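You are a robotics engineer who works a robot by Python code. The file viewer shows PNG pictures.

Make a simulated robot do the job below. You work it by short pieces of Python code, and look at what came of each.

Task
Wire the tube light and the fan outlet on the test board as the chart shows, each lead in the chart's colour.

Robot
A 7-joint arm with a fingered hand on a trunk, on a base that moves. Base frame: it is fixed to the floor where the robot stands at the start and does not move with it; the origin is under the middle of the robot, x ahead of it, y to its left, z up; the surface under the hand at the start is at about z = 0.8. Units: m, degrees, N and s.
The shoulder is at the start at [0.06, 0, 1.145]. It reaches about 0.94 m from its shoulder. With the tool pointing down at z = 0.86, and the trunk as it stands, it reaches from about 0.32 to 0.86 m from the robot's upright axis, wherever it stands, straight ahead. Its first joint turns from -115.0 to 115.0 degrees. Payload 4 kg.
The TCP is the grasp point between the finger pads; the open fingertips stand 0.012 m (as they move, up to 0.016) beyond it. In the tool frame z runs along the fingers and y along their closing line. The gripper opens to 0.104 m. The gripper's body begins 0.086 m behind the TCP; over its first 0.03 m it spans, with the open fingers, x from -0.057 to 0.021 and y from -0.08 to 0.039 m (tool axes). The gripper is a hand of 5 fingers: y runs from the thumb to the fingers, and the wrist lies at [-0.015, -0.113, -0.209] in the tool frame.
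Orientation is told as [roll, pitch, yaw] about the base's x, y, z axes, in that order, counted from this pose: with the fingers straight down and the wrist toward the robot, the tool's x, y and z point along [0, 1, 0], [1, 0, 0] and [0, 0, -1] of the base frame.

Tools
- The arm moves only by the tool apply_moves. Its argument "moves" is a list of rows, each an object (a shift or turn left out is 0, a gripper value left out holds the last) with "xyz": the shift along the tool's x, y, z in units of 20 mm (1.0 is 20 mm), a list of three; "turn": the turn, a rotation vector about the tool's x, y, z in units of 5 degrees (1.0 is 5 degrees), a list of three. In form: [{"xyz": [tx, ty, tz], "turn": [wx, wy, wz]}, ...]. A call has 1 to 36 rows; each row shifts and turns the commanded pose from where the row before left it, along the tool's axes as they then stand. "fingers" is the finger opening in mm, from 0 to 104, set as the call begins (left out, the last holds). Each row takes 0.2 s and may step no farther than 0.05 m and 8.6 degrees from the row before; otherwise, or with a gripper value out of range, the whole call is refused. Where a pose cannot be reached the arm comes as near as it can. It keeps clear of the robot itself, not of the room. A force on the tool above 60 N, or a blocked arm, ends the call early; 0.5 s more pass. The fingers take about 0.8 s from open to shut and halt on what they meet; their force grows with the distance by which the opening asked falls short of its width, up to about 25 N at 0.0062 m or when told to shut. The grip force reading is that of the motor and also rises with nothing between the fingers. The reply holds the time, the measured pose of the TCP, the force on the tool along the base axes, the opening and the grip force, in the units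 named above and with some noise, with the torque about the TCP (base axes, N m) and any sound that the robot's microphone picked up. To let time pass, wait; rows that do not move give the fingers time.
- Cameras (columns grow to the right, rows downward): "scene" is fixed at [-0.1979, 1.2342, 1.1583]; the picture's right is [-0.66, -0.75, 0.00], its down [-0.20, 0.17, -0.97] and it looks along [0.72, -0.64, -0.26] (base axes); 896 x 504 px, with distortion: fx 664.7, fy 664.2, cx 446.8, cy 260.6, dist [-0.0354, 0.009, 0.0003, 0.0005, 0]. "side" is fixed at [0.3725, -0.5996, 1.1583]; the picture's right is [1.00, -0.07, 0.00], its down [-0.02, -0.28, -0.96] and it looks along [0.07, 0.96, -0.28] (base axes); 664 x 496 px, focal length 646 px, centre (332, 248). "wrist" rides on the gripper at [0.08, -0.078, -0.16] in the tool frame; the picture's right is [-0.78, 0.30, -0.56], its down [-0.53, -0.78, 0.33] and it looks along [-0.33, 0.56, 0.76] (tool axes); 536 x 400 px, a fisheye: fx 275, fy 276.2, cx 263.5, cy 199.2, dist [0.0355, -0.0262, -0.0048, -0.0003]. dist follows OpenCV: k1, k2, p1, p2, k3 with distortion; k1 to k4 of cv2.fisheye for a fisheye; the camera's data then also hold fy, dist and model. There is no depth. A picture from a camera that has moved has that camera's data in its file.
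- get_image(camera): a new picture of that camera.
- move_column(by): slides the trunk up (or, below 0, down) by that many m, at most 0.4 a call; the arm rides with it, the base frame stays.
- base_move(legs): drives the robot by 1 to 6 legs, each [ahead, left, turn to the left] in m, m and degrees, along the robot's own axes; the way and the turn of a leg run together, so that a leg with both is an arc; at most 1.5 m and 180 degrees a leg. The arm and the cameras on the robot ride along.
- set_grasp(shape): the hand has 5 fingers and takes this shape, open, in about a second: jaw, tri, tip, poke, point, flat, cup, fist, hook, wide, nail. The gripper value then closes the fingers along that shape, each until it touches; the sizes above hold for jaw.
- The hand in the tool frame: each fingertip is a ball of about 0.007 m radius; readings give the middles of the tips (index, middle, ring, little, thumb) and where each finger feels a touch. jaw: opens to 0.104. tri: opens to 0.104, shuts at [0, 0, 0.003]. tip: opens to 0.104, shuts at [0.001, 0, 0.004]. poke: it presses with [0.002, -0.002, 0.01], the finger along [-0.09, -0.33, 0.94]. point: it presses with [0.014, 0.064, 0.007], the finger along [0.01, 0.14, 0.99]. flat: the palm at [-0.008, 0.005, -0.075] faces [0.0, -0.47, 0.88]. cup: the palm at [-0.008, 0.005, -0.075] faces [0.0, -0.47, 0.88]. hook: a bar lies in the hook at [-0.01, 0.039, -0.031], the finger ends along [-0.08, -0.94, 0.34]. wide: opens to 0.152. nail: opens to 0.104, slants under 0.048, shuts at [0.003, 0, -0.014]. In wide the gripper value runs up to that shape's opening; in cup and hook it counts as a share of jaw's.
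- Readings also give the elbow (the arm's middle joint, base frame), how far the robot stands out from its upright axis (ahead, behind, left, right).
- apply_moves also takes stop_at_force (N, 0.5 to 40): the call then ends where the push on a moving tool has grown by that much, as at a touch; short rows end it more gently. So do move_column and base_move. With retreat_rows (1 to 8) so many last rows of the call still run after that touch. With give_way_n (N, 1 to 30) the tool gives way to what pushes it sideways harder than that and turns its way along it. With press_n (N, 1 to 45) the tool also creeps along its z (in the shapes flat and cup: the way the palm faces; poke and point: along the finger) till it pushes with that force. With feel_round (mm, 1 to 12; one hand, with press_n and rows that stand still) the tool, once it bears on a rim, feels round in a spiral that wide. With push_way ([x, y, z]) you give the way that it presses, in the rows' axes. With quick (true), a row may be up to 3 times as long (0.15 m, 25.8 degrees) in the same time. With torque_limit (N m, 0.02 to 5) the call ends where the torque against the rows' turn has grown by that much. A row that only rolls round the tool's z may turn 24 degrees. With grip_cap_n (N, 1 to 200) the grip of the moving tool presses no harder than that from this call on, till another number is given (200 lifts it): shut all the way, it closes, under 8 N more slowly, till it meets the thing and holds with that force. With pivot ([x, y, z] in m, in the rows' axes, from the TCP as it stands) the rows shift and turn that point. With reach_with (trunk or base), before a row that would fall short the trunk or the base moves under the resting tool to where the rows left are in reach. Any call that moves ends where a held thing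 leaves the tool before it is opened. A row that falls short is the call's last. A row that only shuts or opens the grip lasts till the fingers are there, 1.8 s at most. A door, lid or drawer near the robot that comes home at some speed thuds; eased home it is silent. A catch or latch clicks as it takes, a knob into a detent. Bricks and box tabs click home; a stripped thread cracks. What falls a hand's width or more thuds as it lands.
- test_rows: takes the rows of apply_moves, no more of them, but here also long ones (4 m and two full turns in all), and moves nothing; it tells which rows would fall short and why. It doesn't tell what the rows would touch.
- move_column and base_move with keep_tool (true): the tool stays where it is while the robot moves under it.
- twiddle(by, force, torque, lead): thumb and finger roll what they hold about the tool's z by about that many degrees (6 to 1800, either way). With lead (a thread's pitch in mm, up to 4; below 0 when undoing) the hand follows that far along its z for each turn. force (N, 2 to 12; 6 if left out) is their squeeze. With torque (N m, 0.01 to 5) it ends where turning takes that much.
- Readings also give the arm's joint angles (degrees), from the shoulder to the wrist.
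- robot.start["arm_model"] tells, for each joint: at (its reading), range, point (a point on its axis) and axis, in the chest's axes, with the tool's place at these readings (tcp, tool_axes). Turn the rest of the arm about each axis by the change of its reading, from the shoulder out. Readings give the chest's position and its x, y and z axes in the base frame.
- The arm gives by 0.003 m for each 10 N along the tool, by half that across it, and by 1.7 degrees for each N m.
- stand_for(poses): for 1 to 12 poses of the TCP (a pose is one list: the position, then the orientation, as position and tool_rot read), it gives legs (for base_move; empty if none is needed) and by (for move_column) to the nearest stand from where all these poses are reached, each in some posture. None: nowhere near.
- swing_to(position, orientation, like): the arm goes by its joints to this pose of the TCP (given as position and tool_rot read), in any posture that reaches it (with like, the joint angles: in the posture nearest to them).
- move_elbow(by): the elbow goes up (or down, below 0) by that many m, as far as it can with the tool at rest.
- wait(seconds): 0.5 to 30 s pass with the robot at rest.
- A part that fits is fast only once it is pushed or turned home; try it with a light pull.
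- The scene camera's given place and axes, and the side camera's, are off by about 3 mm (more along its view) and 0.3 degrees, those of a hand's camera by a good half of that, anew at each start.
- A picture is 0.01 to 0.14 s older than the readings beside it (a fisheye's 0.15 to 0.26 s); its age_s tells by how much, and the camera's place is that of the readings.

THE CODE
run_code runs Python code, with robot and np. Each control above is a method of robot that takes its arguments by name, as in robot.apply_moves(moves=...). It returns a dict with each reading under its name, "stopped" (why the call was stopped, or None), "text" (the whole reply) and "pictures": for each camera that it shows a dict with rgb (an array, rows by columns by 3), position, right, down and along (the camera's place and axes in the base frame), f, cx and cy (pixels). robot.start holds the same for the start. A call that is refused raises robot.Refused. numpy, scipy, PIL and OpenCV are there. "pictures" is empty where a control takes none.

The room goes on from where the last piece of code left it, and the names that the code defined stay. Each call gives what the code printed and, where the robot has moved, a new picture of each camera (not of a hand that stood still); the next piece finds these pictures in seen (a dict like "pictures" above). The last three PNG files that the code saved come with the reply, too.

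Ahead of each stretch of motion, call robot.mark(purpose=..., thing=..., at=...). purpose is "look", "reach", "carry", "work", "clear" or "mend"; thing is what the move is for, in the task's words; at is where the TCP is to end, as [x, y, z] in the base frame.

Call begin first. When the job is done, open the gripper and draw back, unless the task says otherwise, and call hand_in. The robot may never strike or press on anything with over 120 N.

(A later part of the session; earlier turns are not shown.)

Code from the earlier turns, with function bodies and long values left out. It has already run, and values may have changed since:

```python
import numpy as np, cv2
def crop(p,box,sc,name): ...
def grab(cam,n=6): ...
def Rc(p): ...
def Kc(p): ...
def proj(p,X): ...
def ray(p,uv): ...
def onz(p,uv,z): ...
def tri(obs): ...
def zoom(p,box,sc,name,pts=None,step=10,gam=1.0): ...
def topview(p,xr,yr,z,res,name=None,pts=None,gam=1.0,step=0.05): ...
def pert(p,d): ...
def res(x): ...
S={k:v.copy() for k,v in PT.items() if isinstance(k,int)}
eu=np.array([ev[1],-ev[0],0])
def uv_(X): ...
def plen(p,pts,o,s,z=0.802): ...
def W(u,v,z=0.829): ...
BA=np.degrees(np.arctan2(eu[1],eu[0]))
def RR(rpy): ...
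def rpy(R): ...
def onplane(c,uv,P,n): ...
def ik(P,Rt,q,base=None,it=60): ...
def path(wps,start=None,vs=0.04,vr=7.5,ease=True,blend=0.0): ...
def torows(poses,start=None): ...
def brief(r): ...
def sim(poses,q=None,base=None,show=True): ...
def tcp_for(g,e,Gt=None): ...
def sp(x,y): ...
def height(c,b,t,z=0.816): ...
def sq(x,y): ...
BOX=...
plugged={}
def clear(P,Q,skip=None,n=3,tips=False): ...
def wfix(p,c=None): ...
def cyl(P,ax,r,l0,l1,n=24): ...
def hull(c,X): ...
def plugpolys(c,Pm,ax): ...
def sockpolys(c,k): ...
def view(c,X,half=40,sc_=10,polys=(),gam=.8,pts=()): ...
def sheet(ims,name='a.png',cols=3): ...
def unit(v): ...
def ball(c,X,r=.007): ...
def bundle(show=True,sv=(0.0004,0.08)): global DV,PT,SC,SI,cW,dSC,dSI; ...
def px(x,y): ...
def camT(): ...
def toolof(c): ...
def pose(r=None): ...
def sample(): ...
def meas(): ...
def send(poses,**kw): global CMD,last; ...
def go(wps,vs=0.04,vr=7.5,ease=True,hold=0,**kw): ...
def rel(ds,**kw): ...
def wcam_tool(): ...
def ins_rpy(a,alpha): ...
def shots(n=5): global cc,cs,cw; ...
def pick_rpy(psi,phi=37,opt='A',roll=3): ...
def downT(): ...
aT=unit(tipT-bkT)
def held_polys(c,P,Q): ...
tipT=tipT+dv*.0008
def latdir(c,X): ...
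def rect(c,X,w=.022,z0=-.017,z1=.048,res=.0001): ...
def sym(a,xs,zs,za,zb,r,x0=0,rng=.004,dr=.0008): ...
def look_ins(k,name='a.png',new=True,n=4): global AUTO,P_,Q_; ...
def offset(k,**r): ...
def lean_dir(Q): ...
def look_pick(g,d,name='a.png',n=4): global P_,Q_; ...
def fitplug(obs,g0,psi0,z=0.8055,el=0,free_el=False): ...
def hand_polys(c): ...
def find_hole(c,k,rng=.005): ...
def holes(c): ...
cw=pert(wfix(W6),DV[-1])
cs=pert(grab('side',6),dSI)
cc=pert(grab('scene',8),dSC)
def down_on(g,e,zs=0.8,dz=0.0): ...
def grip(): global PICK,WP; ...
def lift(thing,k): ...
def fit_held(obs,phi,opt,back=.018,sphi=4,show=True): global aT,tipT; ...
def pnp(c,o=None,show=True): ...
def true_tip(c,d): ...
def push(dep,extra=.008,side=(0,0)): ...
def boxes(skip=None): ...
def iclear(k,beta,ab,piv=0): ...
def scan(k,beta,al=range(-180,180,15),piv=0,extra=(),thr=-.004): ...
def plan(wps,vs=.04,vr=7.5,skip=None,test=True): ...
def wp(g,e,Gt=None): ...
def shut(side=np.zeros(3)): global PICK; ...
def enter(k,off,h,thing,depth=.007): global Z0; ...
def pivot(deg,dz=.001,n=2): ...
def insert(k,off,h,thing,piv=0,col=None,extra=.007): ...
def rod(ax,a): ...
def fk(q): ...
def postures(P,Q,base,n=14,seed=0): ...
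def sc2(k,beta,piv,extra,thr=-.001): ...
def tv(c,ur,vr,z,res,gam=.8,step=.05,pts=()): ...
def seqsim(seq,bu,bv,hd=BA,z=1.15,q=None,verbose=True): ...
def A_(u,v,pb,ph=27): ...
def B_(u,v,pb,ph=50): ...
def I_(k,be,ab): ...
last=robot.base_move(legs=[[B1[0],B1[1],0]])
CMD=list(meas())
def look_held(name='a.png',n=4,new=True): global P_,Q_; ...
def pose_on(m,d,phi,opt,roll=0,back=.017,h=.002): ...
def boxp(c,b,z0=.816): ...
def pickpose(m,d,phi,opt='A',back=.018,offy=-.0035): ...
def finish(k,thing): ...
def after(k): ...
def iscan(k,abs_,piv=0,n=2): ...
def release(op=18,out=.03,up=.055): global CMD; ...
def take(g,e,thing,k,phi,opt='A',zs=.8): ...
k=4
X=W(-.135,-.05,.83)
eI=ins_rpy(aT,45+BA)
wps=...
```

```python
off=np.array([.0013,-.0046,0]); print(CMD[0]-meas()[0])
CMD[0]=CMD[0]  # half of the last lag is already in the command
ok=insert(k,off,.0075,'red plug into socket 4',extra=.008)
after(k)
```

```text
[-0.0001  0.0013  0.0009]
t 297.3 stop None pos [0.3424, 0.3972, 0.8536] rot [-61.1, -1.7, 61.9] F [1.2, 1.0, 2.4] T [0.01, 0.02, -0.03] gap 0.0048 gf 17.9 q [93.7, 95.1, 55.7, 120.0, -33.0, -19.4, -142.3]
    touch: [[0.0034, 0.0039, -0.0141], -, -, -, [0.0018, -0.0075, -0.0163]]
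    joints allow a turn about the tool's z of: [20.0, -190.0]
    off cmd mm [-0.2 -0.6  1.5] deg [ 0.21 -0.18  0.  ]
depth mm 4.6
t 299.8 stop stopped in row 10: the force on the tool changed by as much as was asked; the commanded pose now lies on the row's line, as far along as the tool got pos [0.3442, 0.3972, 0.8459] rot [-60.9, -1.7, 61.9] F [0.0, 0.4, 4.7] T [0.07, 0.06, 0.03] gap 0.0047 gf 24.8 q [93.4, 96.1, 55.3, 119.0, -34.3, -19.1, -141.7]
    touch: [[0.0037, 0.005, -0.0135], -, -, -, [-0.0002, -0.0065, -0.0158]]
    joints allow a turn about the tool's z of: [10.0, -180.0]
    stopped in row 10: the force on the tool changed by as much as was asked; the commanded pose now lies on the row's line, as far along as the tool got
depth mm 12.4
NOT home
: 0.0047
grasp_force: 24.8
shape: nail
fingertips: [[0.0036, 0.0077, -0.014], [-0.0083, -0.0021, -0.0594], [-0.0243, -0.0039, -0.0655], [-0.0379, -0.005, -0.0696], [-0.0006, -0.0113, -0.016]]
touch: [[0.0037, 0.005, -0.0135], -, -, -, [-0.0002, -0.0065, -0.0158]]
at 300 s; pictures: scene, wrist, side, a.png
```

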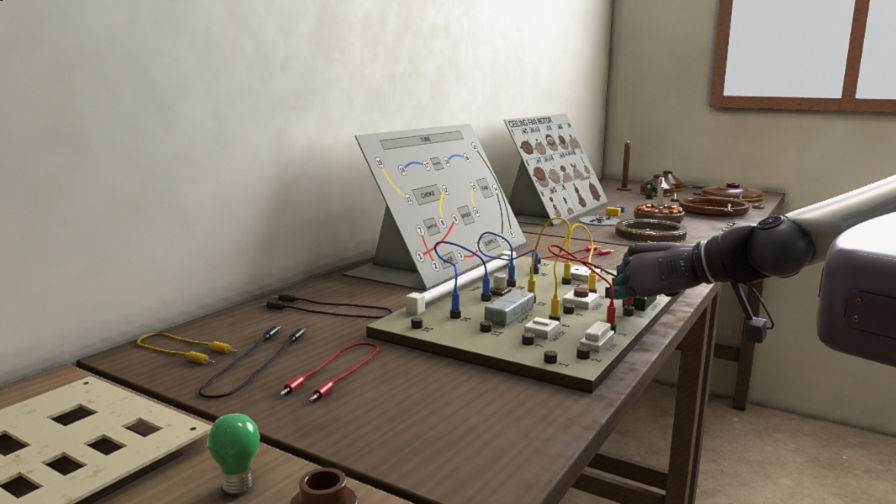

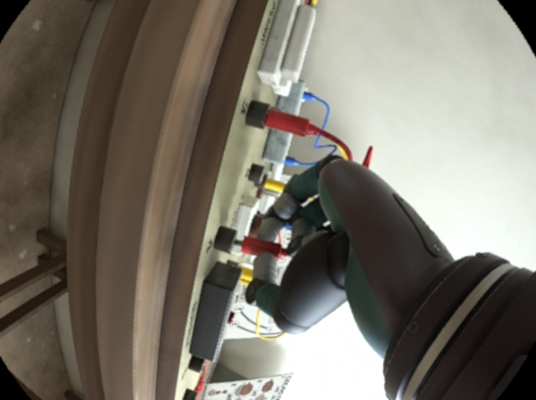

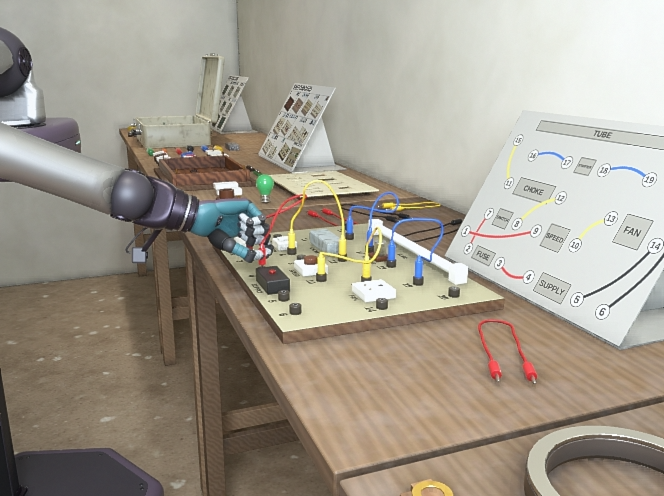

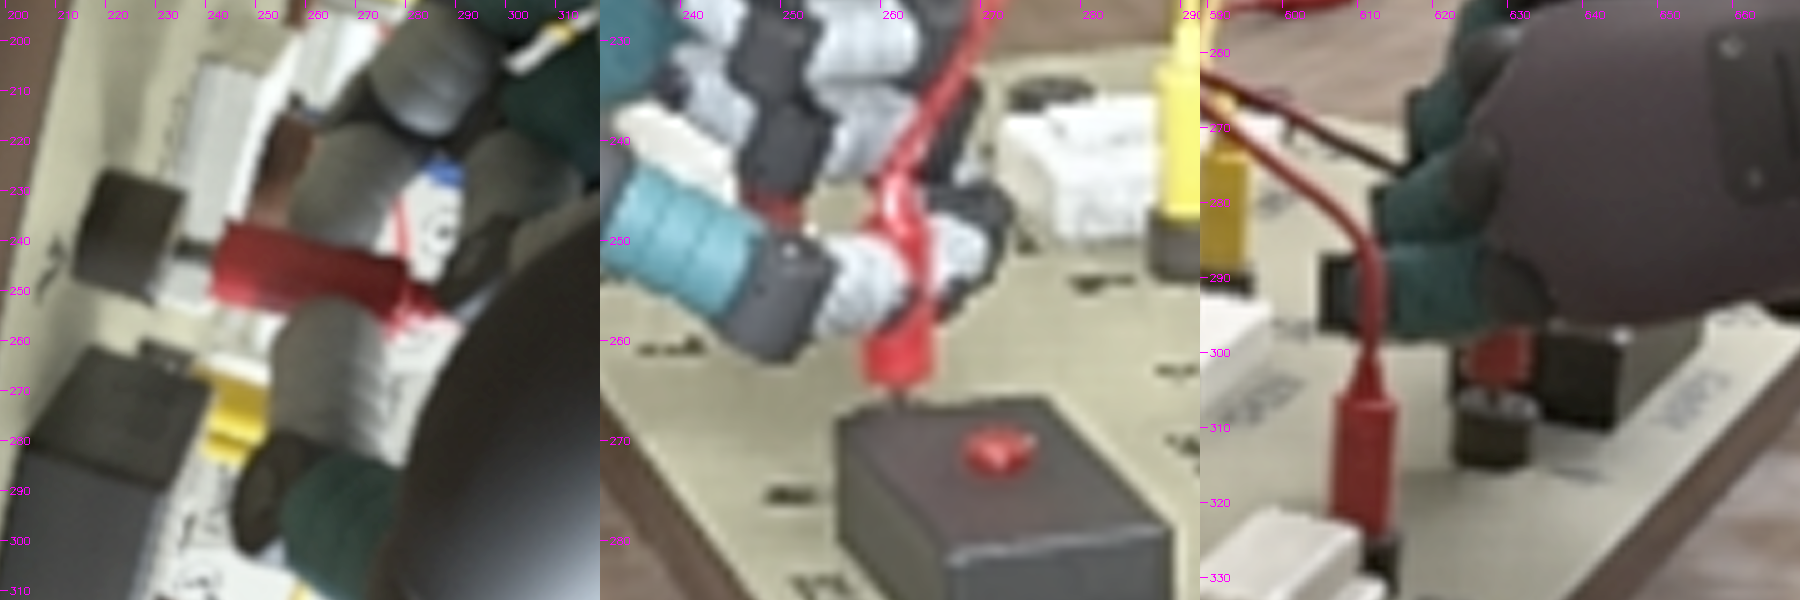

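```python
r=rel([[0,0,-.002]]*6+[[0,0,0]],fingers=0,grip_cap_n=200,stop_at_force=18)
print('depth mm %.1f'%((Z0-meas()[0][2])*1000))
if 'snap' in r['text']: plugged[k]='red'; print('SNAP')
after(k)
```

```text
t 301.6 stop None pos [0.3431, 0.3962, 0.8401] rot [-61.1, -1.9, 61.9] F [1.8, 0.1, 20.6] T [0.25, 0.2, 0.0] gap 0.0049 gf 25.0 q [93.7, 97.2, 54.9, 118.3, -35.5, -18.8, -141.6]
    touch: [[0.0042, 0.0046, -0.0138], -, -, -, [-0.0023, -0.0063, -0.0157]]
    joints allow a turn about the tool's z of: [10.0, -180.0]
    off cmd mm [-0.6 -1.   6.7] deg [ 0.06 -0.18 -0.01]
depth mm 17.7
: 0.0049
grasp_force: 25.0
shape: nail
fingertips: [[0.0036, 0.0077, -0.014], [-0.0083, -0.0021, -0.0594], [-0.0243, -0.0039, -0.0655], [-0.0379, -0.005, -0.0696], [-0.0022, -0.0112, -0.0169]]
touch: [[0.0042, 0.0046, -0.0138], -, -, -, [-0.0023, -0.0063, -0.0157]]
at 302 s; pictures: scene, wrist, side, a.png
```

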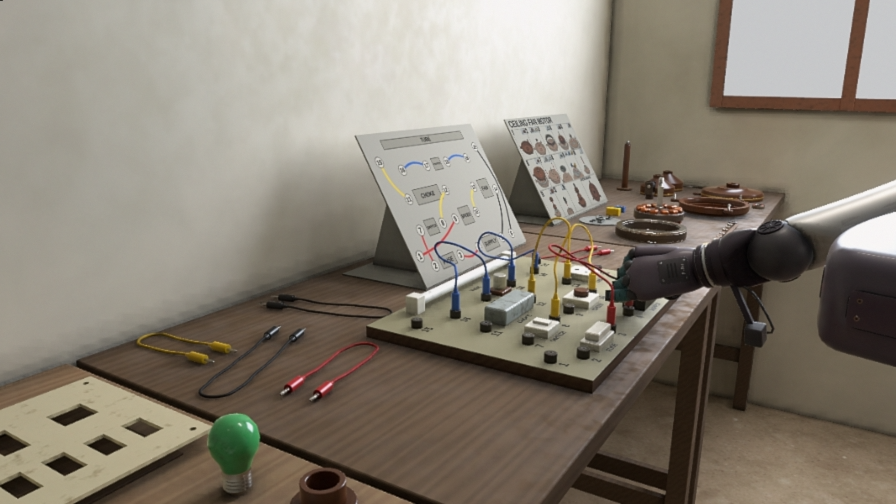

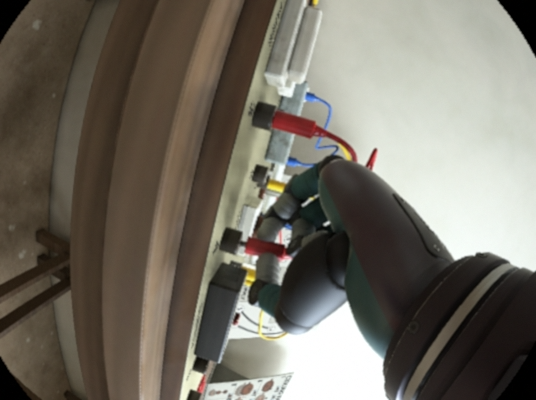

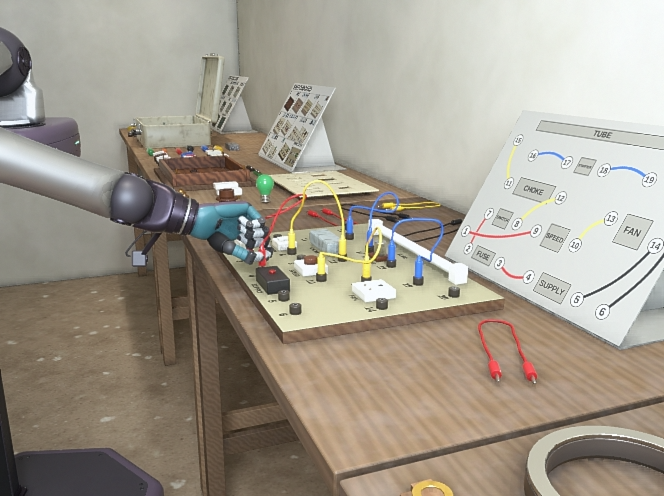

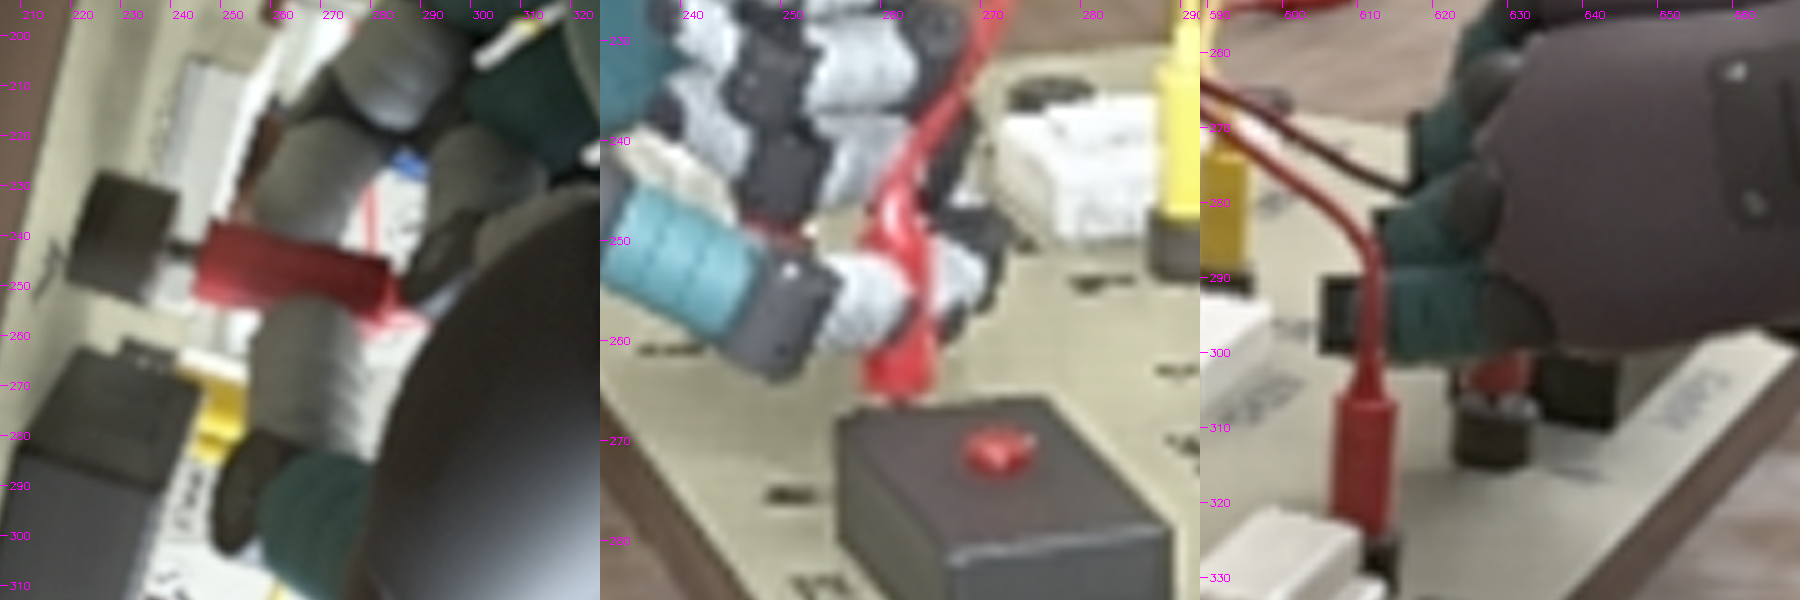

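```python
look_ins(k)
```

```text
w socket -1.3  body -4.9 (pred -2.2)  pin 0.8 (pred -2.3) l [-0.08 -1.  ]
s socket 3.9  body -4.1 (pred -0.1)  pin -2.7 (pred -0.1) l [1.   0.04]
c socket -0.0  body -4.2 (pred -1.0)  pin -5.2 (pred -1.1) l [-0.84 -0.54]
pred tip-socket mm [ -0.1   2.4 -17.1] axis [ 0.006  0.01  -1.   ]
at 302 s; pictures: a.png
```

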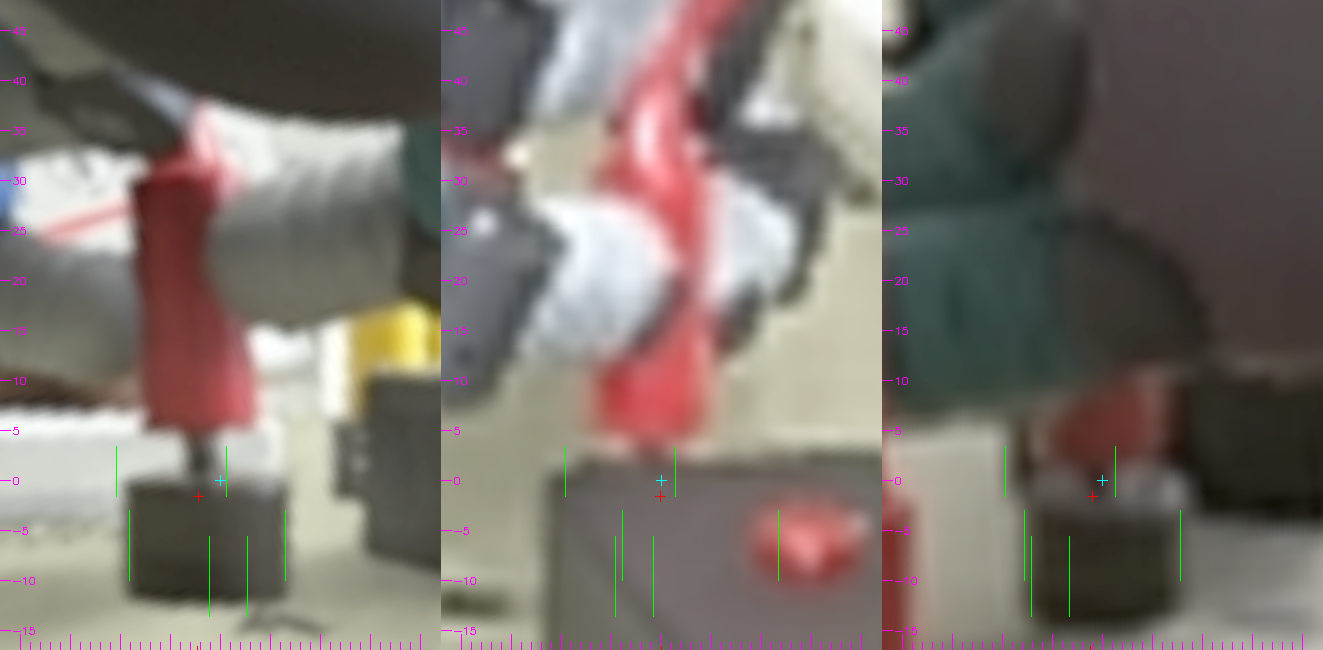

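```python
r=rel([[.0002,-.001,.001],[.0002,-.001,0],[0,-.0005,0],[0,0,-.001],[0,0,0]],fingers=0,grip_cap_n=200)
print('depth mm %.1f'%((Z0-meas()[0][2])*1000))
if 'snap' in r['text']: plugged[k]='red'; print('SNAP')
look_ins(k)
```

```text
t 302.8 stop None pos [0.3431, 0.3964, 0.8376] rot [-61.0, -1.8, 61.9] F [2.9, 2.1, 12.8] T [0.21, 0.17, -0.04] gap 0.0049 gf 24.7 q [93.8, 97.5, 54.7, 118.0, -35.9, -18.6, -141.6]
    touch: [[0.0042, 0.0047, -0.0142], -, -, -, [-0.001, -0.0064, -0.0155]]
    joints allow a turn about the tool's z of: [10.0, -180.0]
    heard: snap
    off cmd mm [-1.7  1.5  3.4] deg [-0.05 -0.06 -0.02]
depth mm 21.1
SNAP
w socket -1.7  body -3.7 (pred -2.1)  pin -6.2 (pred -2.2) l [-0.08 -1.  ]
s socket 3.9  body -4.8 (pred -0.9)  pin 2.5 (pred -0.8) l [1.   0.04]
c socket -0.0  body -3.7 (pred -0.4)  pin -4.5 (pred -0.4) l [-0.84 -0.54]
pred tip-socket mm [ -0.9   2.3 -20.4] axis [ 0.004  0.008 -1.   ]
at 303 s; pictures: scene, wrist, side, a.png
```

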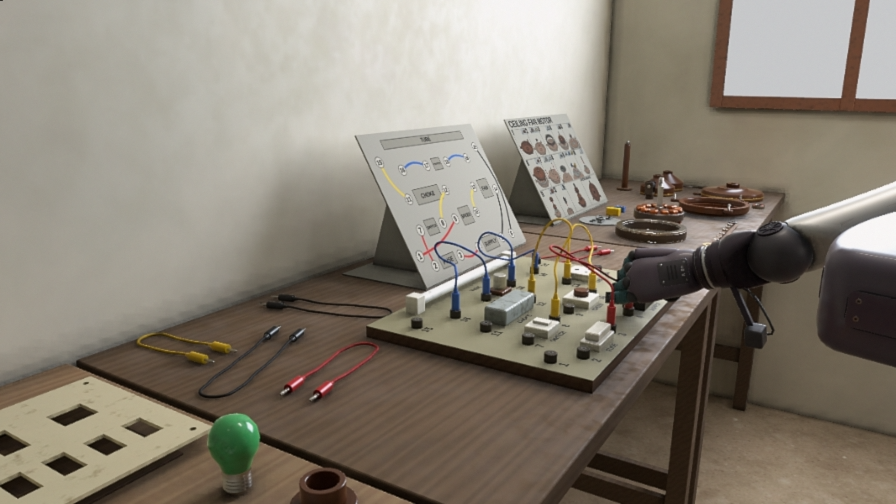

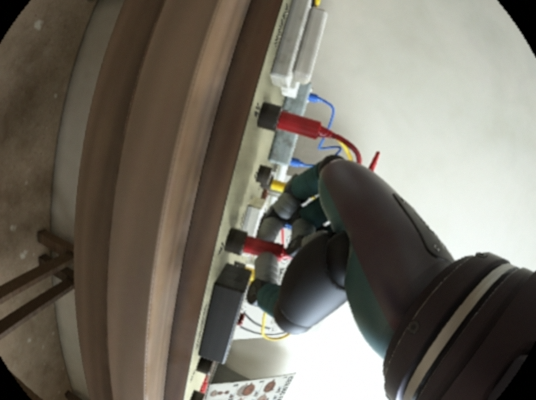

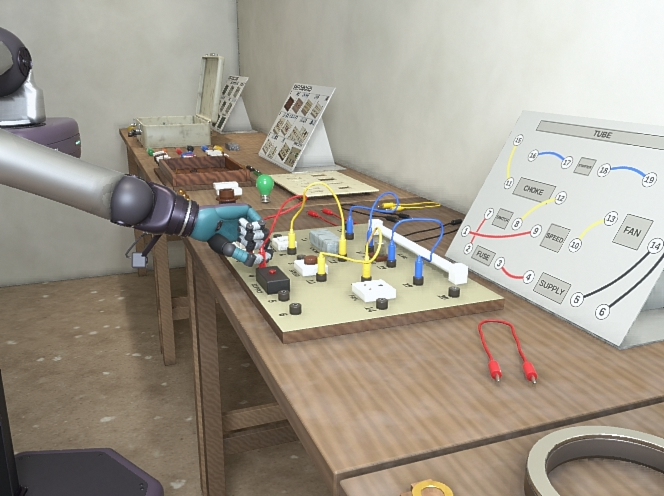

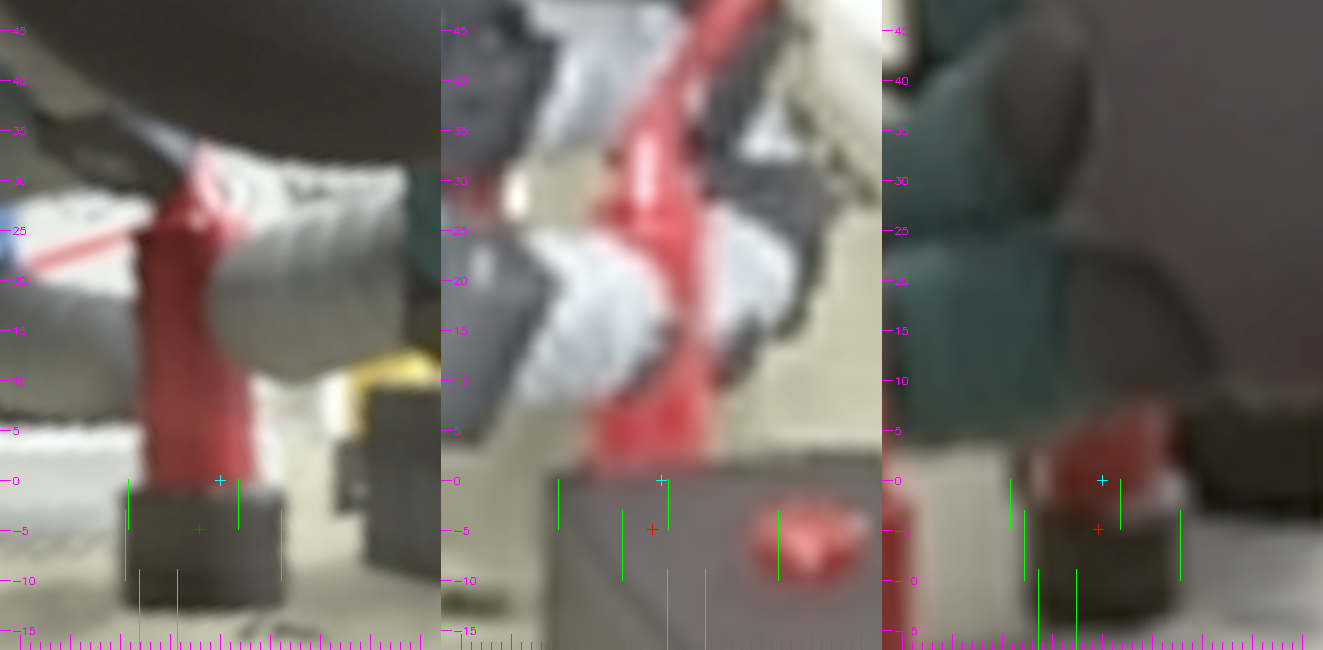

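```python
release(18,.018,.06)
mR,dR=np.array([.435,.869,.8055]),np.array([np.cos(np.radians(118)),np.sin(np.radians(118)),0])
g,e=pickpose(mR,dR,26.5,back=.018)
wps=[wp(W(-.16,.06,.955),[-45,0,56]),wp(W(-.11,.22,.965),[-20,0,42]),wp(W(.05,.38,.925),[14,0,31]),wp(g+[0,0,.06],[e[0]-3,0,e[2]]),wp(g+[0,0,.022],e)]
if plan(wps,vs=.04):
    robot.mark(purpose='reach',thing='red lead for 2-7',at=list(tcp_for(g,e)))
    go(wps,vs=.04,fingers=18)
    shots(2); look_pick(mR,dR)
```

```text
t 304.9 stop None pos [0.3272, 0.4032, 0.8961] rot [-61.0, -1.4, 61.9] F [-0.6, -0.1, 0.0] T [0.03, 0.02, 0.02] gap 0.0188 gf 0.0 q [94.6, 87.4, 57.2, 126.2, -29.6, -21.4, -139.9]
    joints allow a turn about the tool's z of: [20.0, -200.0]
    off cmd mm [-1.4 -0.2 -1.7] deg [-0.34  0.09 -0.01]
sim q [  59.   48.   65.  135.   37.  -31. -116.] err 0.0002 margin 15 elbow [0.03 0.33 1.39] wrist [0.16 0.54 1.14]
sim q [  26.   59.   60.  108.   79.  -27. -118.] err 0.0000 margin 19 elbow [0.16 0.42 1.34] wrist [0.28 0.69 1.14]
sim q [  16.   89.   61.   78.   96.  -18. -138.] err 0.0001 margin 34 elbow [0.23 0.45 1.16] wrist [0.38 0.72 1.  ]
18 rows; clearance (0.0234, 'ttip', 'table')
every row is in reach
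t 309.8 stop None pos [0.4329, 0.8672, 0.8167] rot [26.3, 0.1, 28.1] F [1.1, 0.2, 0.1] T [-0.03, -0.01, 0.03] gap 0.0188 gf 0.1 q [16.8, 87.1, 60.7, 79.4, 96.2, -17.7, -137.0]
    joints allow a turn about the tool's z of: [0.0, 0.0]
    off cmd mm [-0.8  0.7  0.3] deg [-0.23 -0.02  0.12]
at 310 s; pictures: scene, wrist, side, a.png
```

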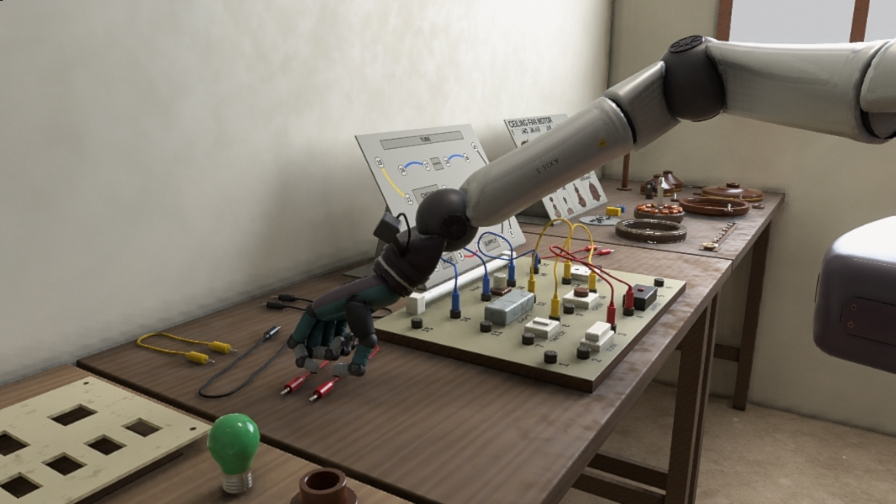

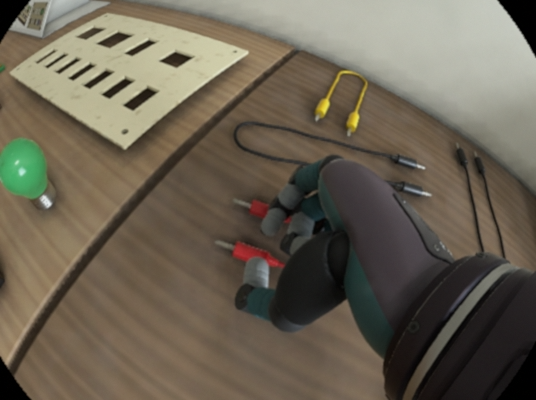

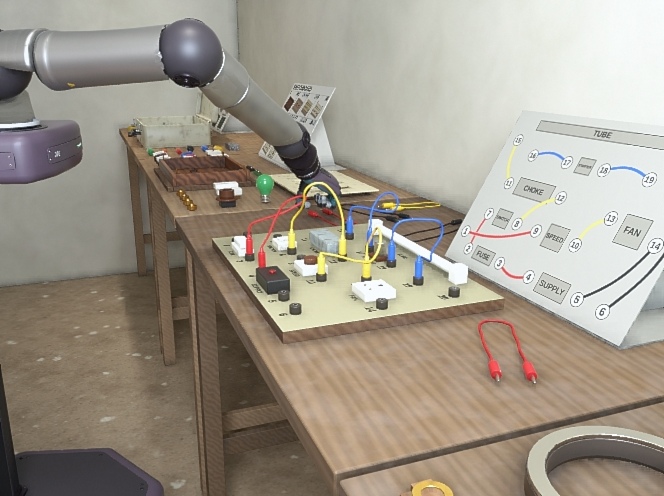

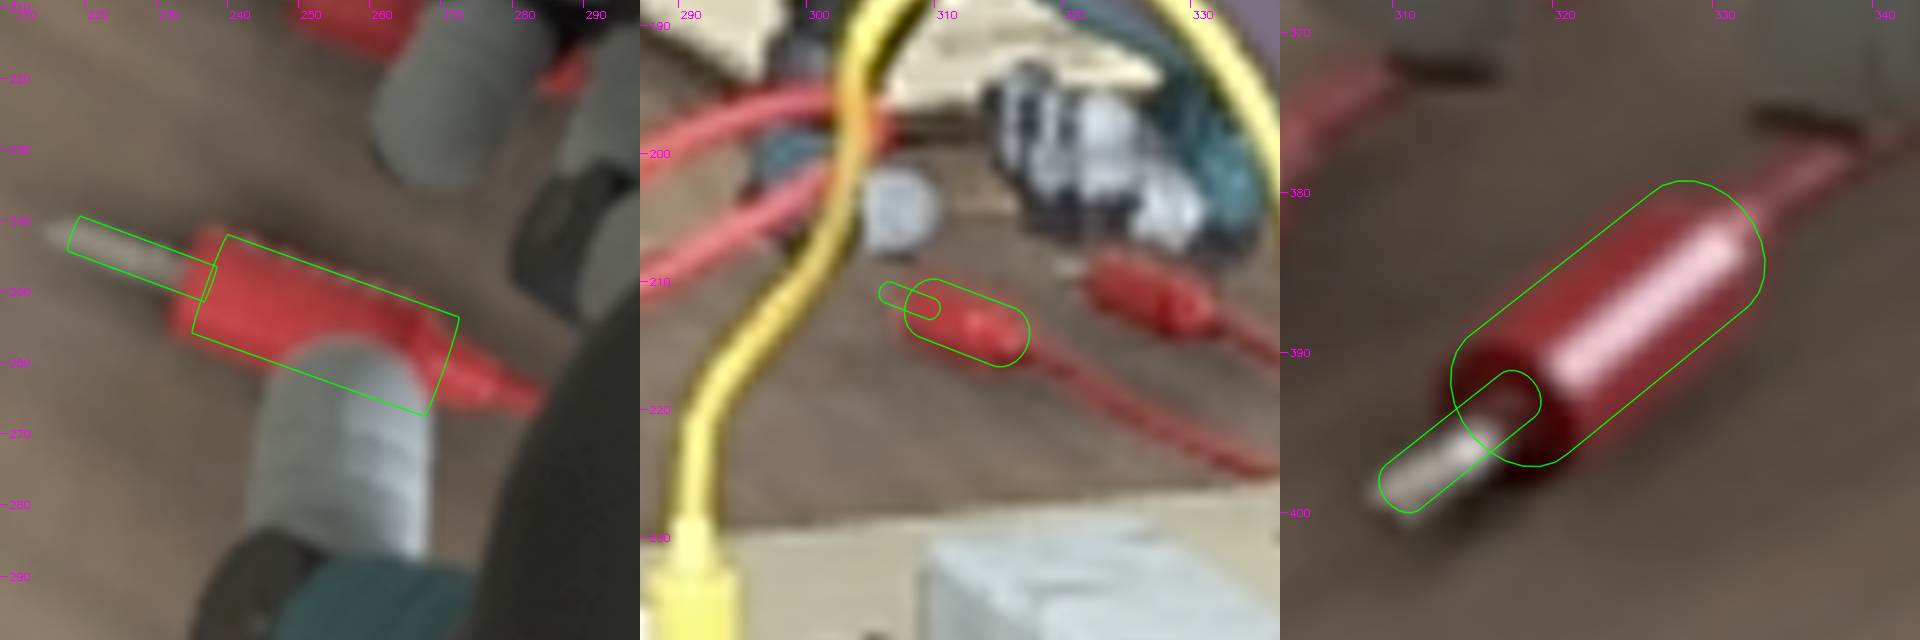

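```python
mR,dR,pR=fitplug([(cw,'t',(214.5,241.5)),(cw,'f',(234.3,248.5)),(cw,'b',(267,259.5))],mR,118)
g,e=pickpose(mR,dR,26.5,back=.018,offy=-.003)
take(g,e,'red lead for 2-7',7,26)
```

```text
mid [0.4335 0.8711 0.8055] [0.0984 0.4116] psi 119.2 el -0.0 res [ 0.4  0.2 -0.2 -0.1 -0.2 -0.1  0.  -0. ]
t 311.2 stop None pos [0.4324, 0.8695, 0.794] rot [26.3, 0.1, 29.1] F [-0.7, 0.4, 2.4] T [0.0, -0.01, -0.03] gap 0.019 gf 0.0 q [16.2, 90.5, 60.9, 77.0, 96.8, -17.4, -140.9]
    touch: [[-0.003, 0.0203, -0.0079], -, -, -, [-0.0009, -0.0186, -0.0063]]
    joints allow a turn about the tool's z of: [0.0, 0.0]
    off cmd mm [-0.6  1.  -0.1] deg [-0.3  -0.01 -0.09]
t 312.0 stop None pos [0.4325, 0.8692, 0.7939] rot [26.2, 0.3, 29.1] F [0.1, 0.0, 3.3] T [0.02, -0.03, -0.04] gap 0.0184 gf 0.0 q [16.2, 90.5, 60.9, 77.0, 96.7, -17.4, -140.8]
    mean force: [-0.15, 0.72, 2.41]
    touch: [[-0.0023, 0.0182, -0.0085], -, -, -, [-0.0021, -0.0191, -0.0076]]
    joints allow a turn about the tool's z of: [0.0, 0.0]
t 313.7 stop None pos [0.4326, 0.8692, 0.7938] rot [26.3, 0.3, 29.0] F [0.5, 0.1, 2.9] T [0.0, -0.03, 0.04] gap 0.0073 gf 4.9 q [16.2, 90.5, 60.9, 77.0, 96.7, -17.4, -140.8]
    mean force: [0.48, 0.49, 2.5]
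    touch: [[-0.0001, 0.007, -0.0111], -, -, -, [0.0021, -0.0074, -0.0148]]
    joints allow a turn about the tool's z of: [0.0, 0.0]
G at pick [0.4329 0.8659 0.8082] [0.0031, 0.0098, -0.0142] [0.0033, -0.0134, -0.016]
t 314.9 stop None pos [0.4321, 0.868, 0.8122] rot [26.3, 0.3, 29.0] F [0.5, 0.4, -0.3] T [-0.01, 0.01, 0.02] gap 0.0069 gf 3.0 q [17.0, 88.7, 62.0, 78.4, 97.4, -18.7, -140.5]
    touch: [[0.0029, 0.0049, -0.012], -, -, -, [0.0023, -0.0068, -0.0142]]
    joints allow a turn about the tool's z of: [0.0, 0.0]
    off cmd mm [ 0.5 -1.2 -1.1] deg [0.01 0.01 0.03]
t 315.9 stop None pos [0.4321, 0.8694, 0.8287] rot [26.3, 0.3, 29.0] F [0.9, -0.9, 0.6] T [0.02, -0.02, 0.02] gap 0.0055 gf 8.3 q [17.4, 87.3, 63.0, 79.4, 98.1, -20.0, -140.3]
    touch: [[0.0031, 0.0043, -0.0123], -, -, -, [0.0033, -0.0074, -0.0133]]
    joints allow a turn about the tool's z of: [0.0, 0.0]
    off cmd mm [-1.1  0.4 -1.1] deg [ 0.03  0.05 -0.03]
at 318 s; pictures: scene, wrist, side, a.png
```

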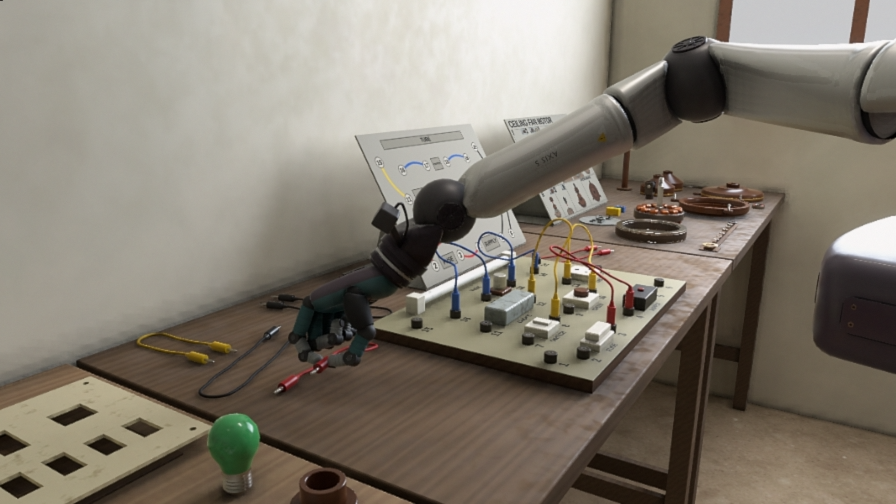

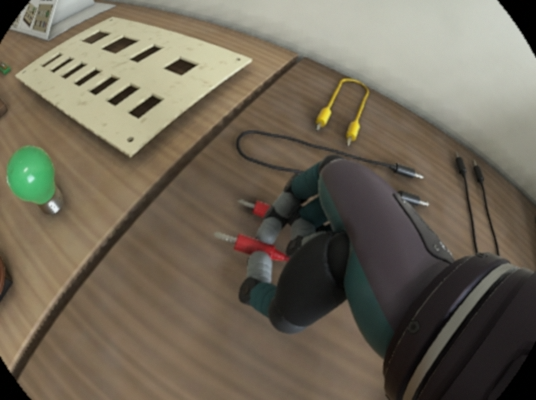

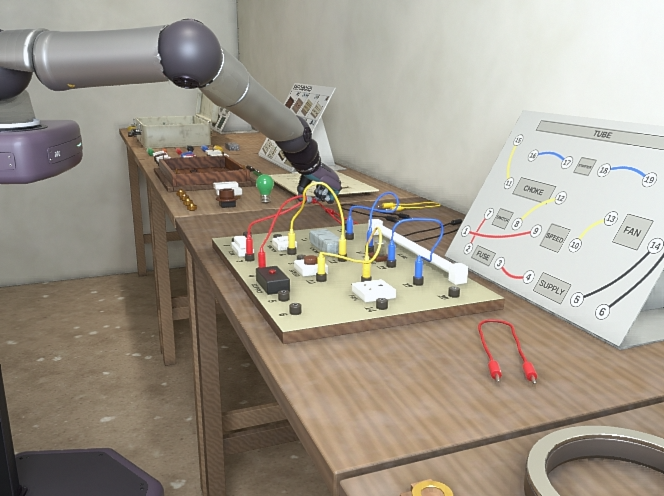

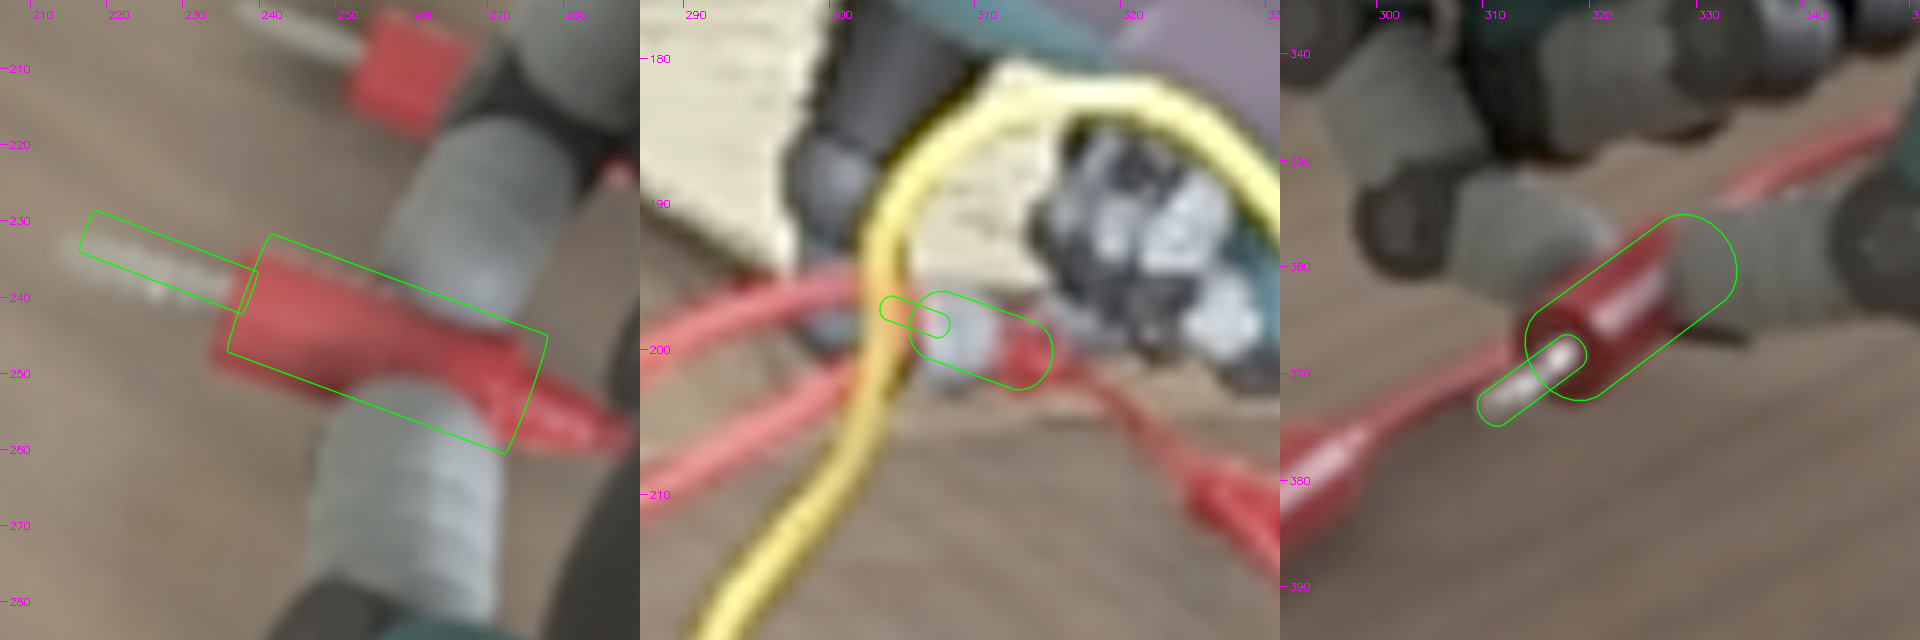

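```python
fit_held([('w','t',(214,233.8)),('w','f',(236.5,241.5)),('w','b',(271.5,253)),(cc,'t',(310,373.3)),(cc,'f',(317.5,368))],26,'A',back=.019)
k=7; iscan(k,(10,20,25,30,40))
eI=ins_rpy(aT,24+BA)
wps=[wp(W(.06,.40,.895),[12,0,30]),wp(W(-.035,.335,.93),[-22,0,35]),wp(W(-.06,.235,.925),[-52,0,39]),wp(S[k]+[0,0,.035],eI,tipT),wp(S[k]+[0,0,.009],eI,tipT)]
if plan(wps,vs=.024,skip=k):
    go(wps,vs=.024,hold=1)
    shots(1); look_ins(k)
```

```text
phi 26.2 yaw -1.0 h,y,back,kin mm [ 3.1 -0.4 18.8  0.8  0.8  0.8] res [ 0.4 -0.3 -1.4 -0.7  1.   0.6  1.   0.3 -0.6 -0. ]
10 [-63.8  -1.   26.8] [(0.0197, 'ttip', 'board'), (0.0204, 'thIP-thMCP1', 's1')] early [(0.0291, 'ttip', 'switch')]
20 [-63.8  -1.   36.8] [(0.0191, 'ttip-thIP0', 'switch'), (0.0197, 'ttip', 'board')] early [(0.0269, 'ttip-thIP0', 'switch')]
25 [-63.8  -1.   41.8] [(0.0172, 'ttip-thIP0', 'switch'), (0.0197, 'ttip', 'board')] early [(0.0255, 'ttip-thIP0', 'switch')]
30 [-63.8  -1.   46.8] [(0.0153, 'ttip-thIP0', 'switch'), (0.0197, 'ttip', 'board')] early [(0.0241, 'ttip-thIP0', 'switch')]
40 [-63.8  -1.   56.8] [(0.0119, 'ttip-thIP0', 'switch'), (0.0197, 'ttip', 'board')] early [(0.0217, 'ttip-thIP0', 'switch')]
sim q [  12.   56.   53.  106.   69.  -34. -102.] err 0.0001 margin 37 elbow [0.18 0.49 1.34] wrist [0.26 0.75 1.12]
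sim q [  7.  50.  41. 125.  44. -63. -96.] err 0.0000 margin 27 elbow [0.16 0.52 1.37] wrist [0.16 0.71 1.08]
sim q [  5.  65.  25. 123.  21. -82. -92.] err 0.0001 margin 25 elbow [0.21 0.53 1.29] wrist [0.16 0.65 0.97]
18 rows; clearance (0.0388, 'ttip-thIP0', 'switch')
every row is in reach
t 325.6 stop None pos [0.3647, 0.5926, 0.8656] rot [-63.7, -1.1, 41.1] F [0.0, 0.0, -0.4] T [-0.03, 0.0, 0.01] gap 0.0057 gf 7.7 q [5.7, 65.8, 25.1, 122.7, 20.1, -82.9, -92.9]
    touch: [[0.0028, 0.0038, -0.0119], -, -, -, [0.0027, -0.0077, -0.0139]]
    joints allow a turn about the tool's z of: [320.0, -60.0]
    off cmd mm [ 0.7 -0.4 -3. ] deg [0.07 0.01 0.29]
w socket 0.1  body -0.5 (pred 0.0)  pin -1.2 (pred 0.0) l [-0.43 -0.91]
s socket -4.0  body -0.0 (pred 0.7)  pin 1.3 (pred 0.7) l [1.   0.01]
c socket -0.4  body -1.9 (pred -0.3)  pin -1.9 (pred -0.3) l [-0.75 -0.66]
pred tip-socket mm [ 0.7 -0.4  6. ] axis [-0.     0.001 -1.   ]
at 326 s; pictures: scene, wrist, side, a.png
```

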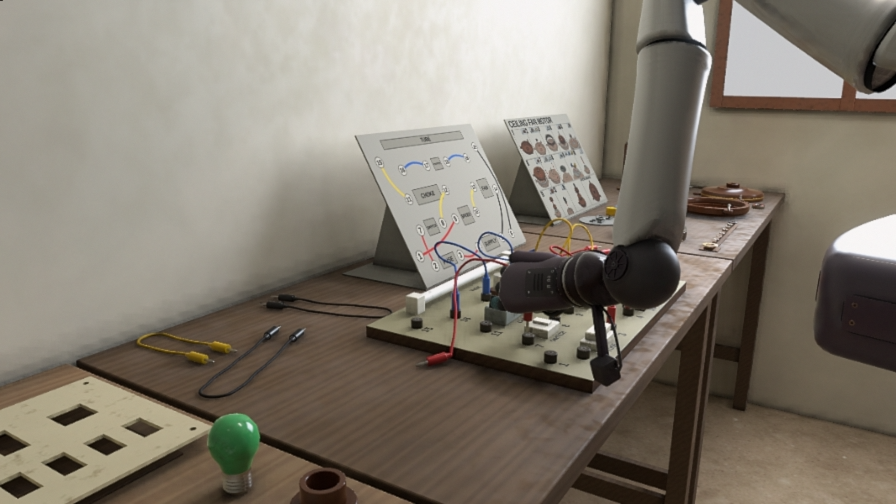

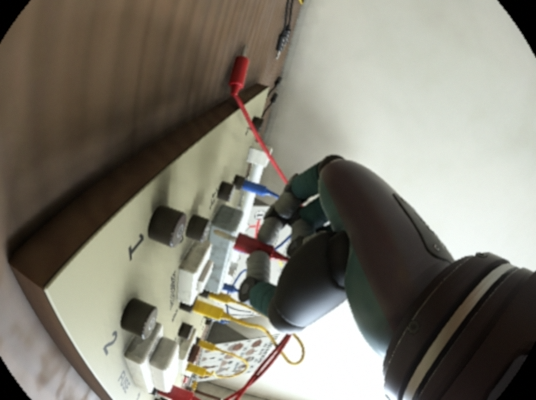

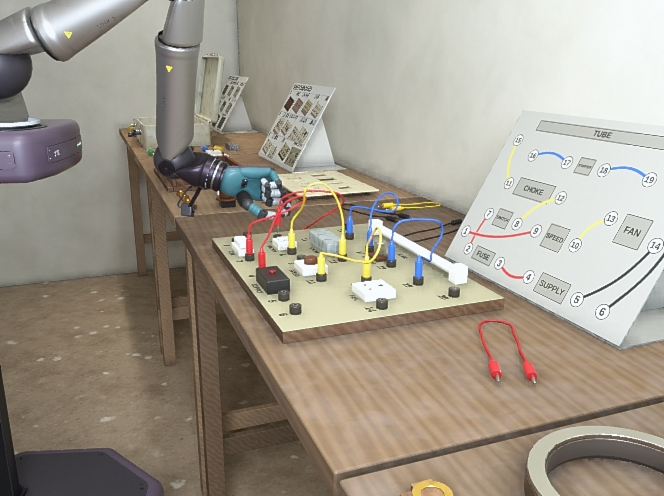

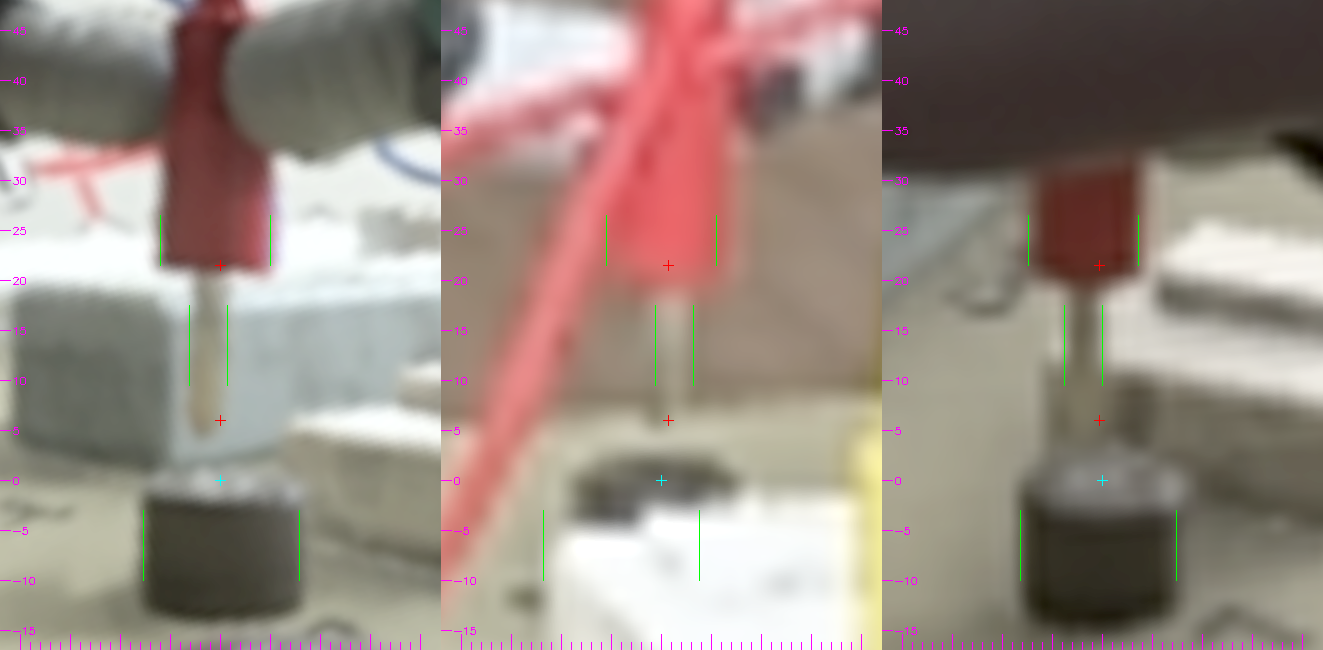

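```python
off=offset(k,w=-1.3,s=1.5,c=-1.6)
ok=insert(k,off,.0045,'red plug into socket 7',extra=.008)
after(k)
```

```text
offset mm [1.48 0.71] resid [ 0.02 -0.01  0.01  0.12  0.16]
t 327.6 stop None pos [0.3659, 0.5927, 0.8567] rot [-63.7, -1.1, 41.1] F [0.1, -0.7, 2.9] T [0.02, -0.02, 0.01] gap 0.0054 gf 17.9 q [5.2, 67.6, 24.3, 121.8, 19.4, -83.5, -92.3]
    touch: [[0.0025, 0.0044, -0.0108], -, -, -, [0.0034, -0.0072, -0.0119]]
    joints allow a turn about the tool's z of: [40.0, -60.0]
    off cmd mm [1.9 0.1 0.7] deg [ 0.06 -0.02  0.17]
depth mm 4.8
t 330.0 stop stopped in row 10: the force on the tool changed by as much as was asked; the commanded pose now lies on the row's line, as far along as the tool got pos [0.3641, 0.5931, 0.8481] rot [-63.6, -1.2, 41.1] F [-2.6, -0.4, 4.4] T [0.0, 0.0, 0.04] gap 0.0042 gf 25.3 q [4.7, 68.8, 23.7, 121.0, 19.1, -83.8, -91.7]
    touch: [[0.0035, 0.0044, -0.0112], -, -, -, [0.0029, -0.0064, -0.0111]]
    joints allow a turn about the tool's z of: [40.0, -70.0]
    stopped in row 10: the force on the tool changed by as much as was asked; the commanded pose now lies on the row's line, as far along as the tool got
depth mm 13.2
NOT home
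: 0.0042
grasp_force: 25.3
shape: nail
fingertips: [[0.0043, 0.0076, -0.0125], [-0.0089, -0.0023, -0.0577], [-0.025, -0.0031, -0.0654], [-0.0374, -0.0051, -0.0703], [0.0008, -0.0113, -0.0149]]
touch: [[0.0035, 0.0044, -0.0112], -, -, -, [0.0029, -0.0064, -0.0111]]
at 330 s; pictures: scene, wrist, side, a.png
```

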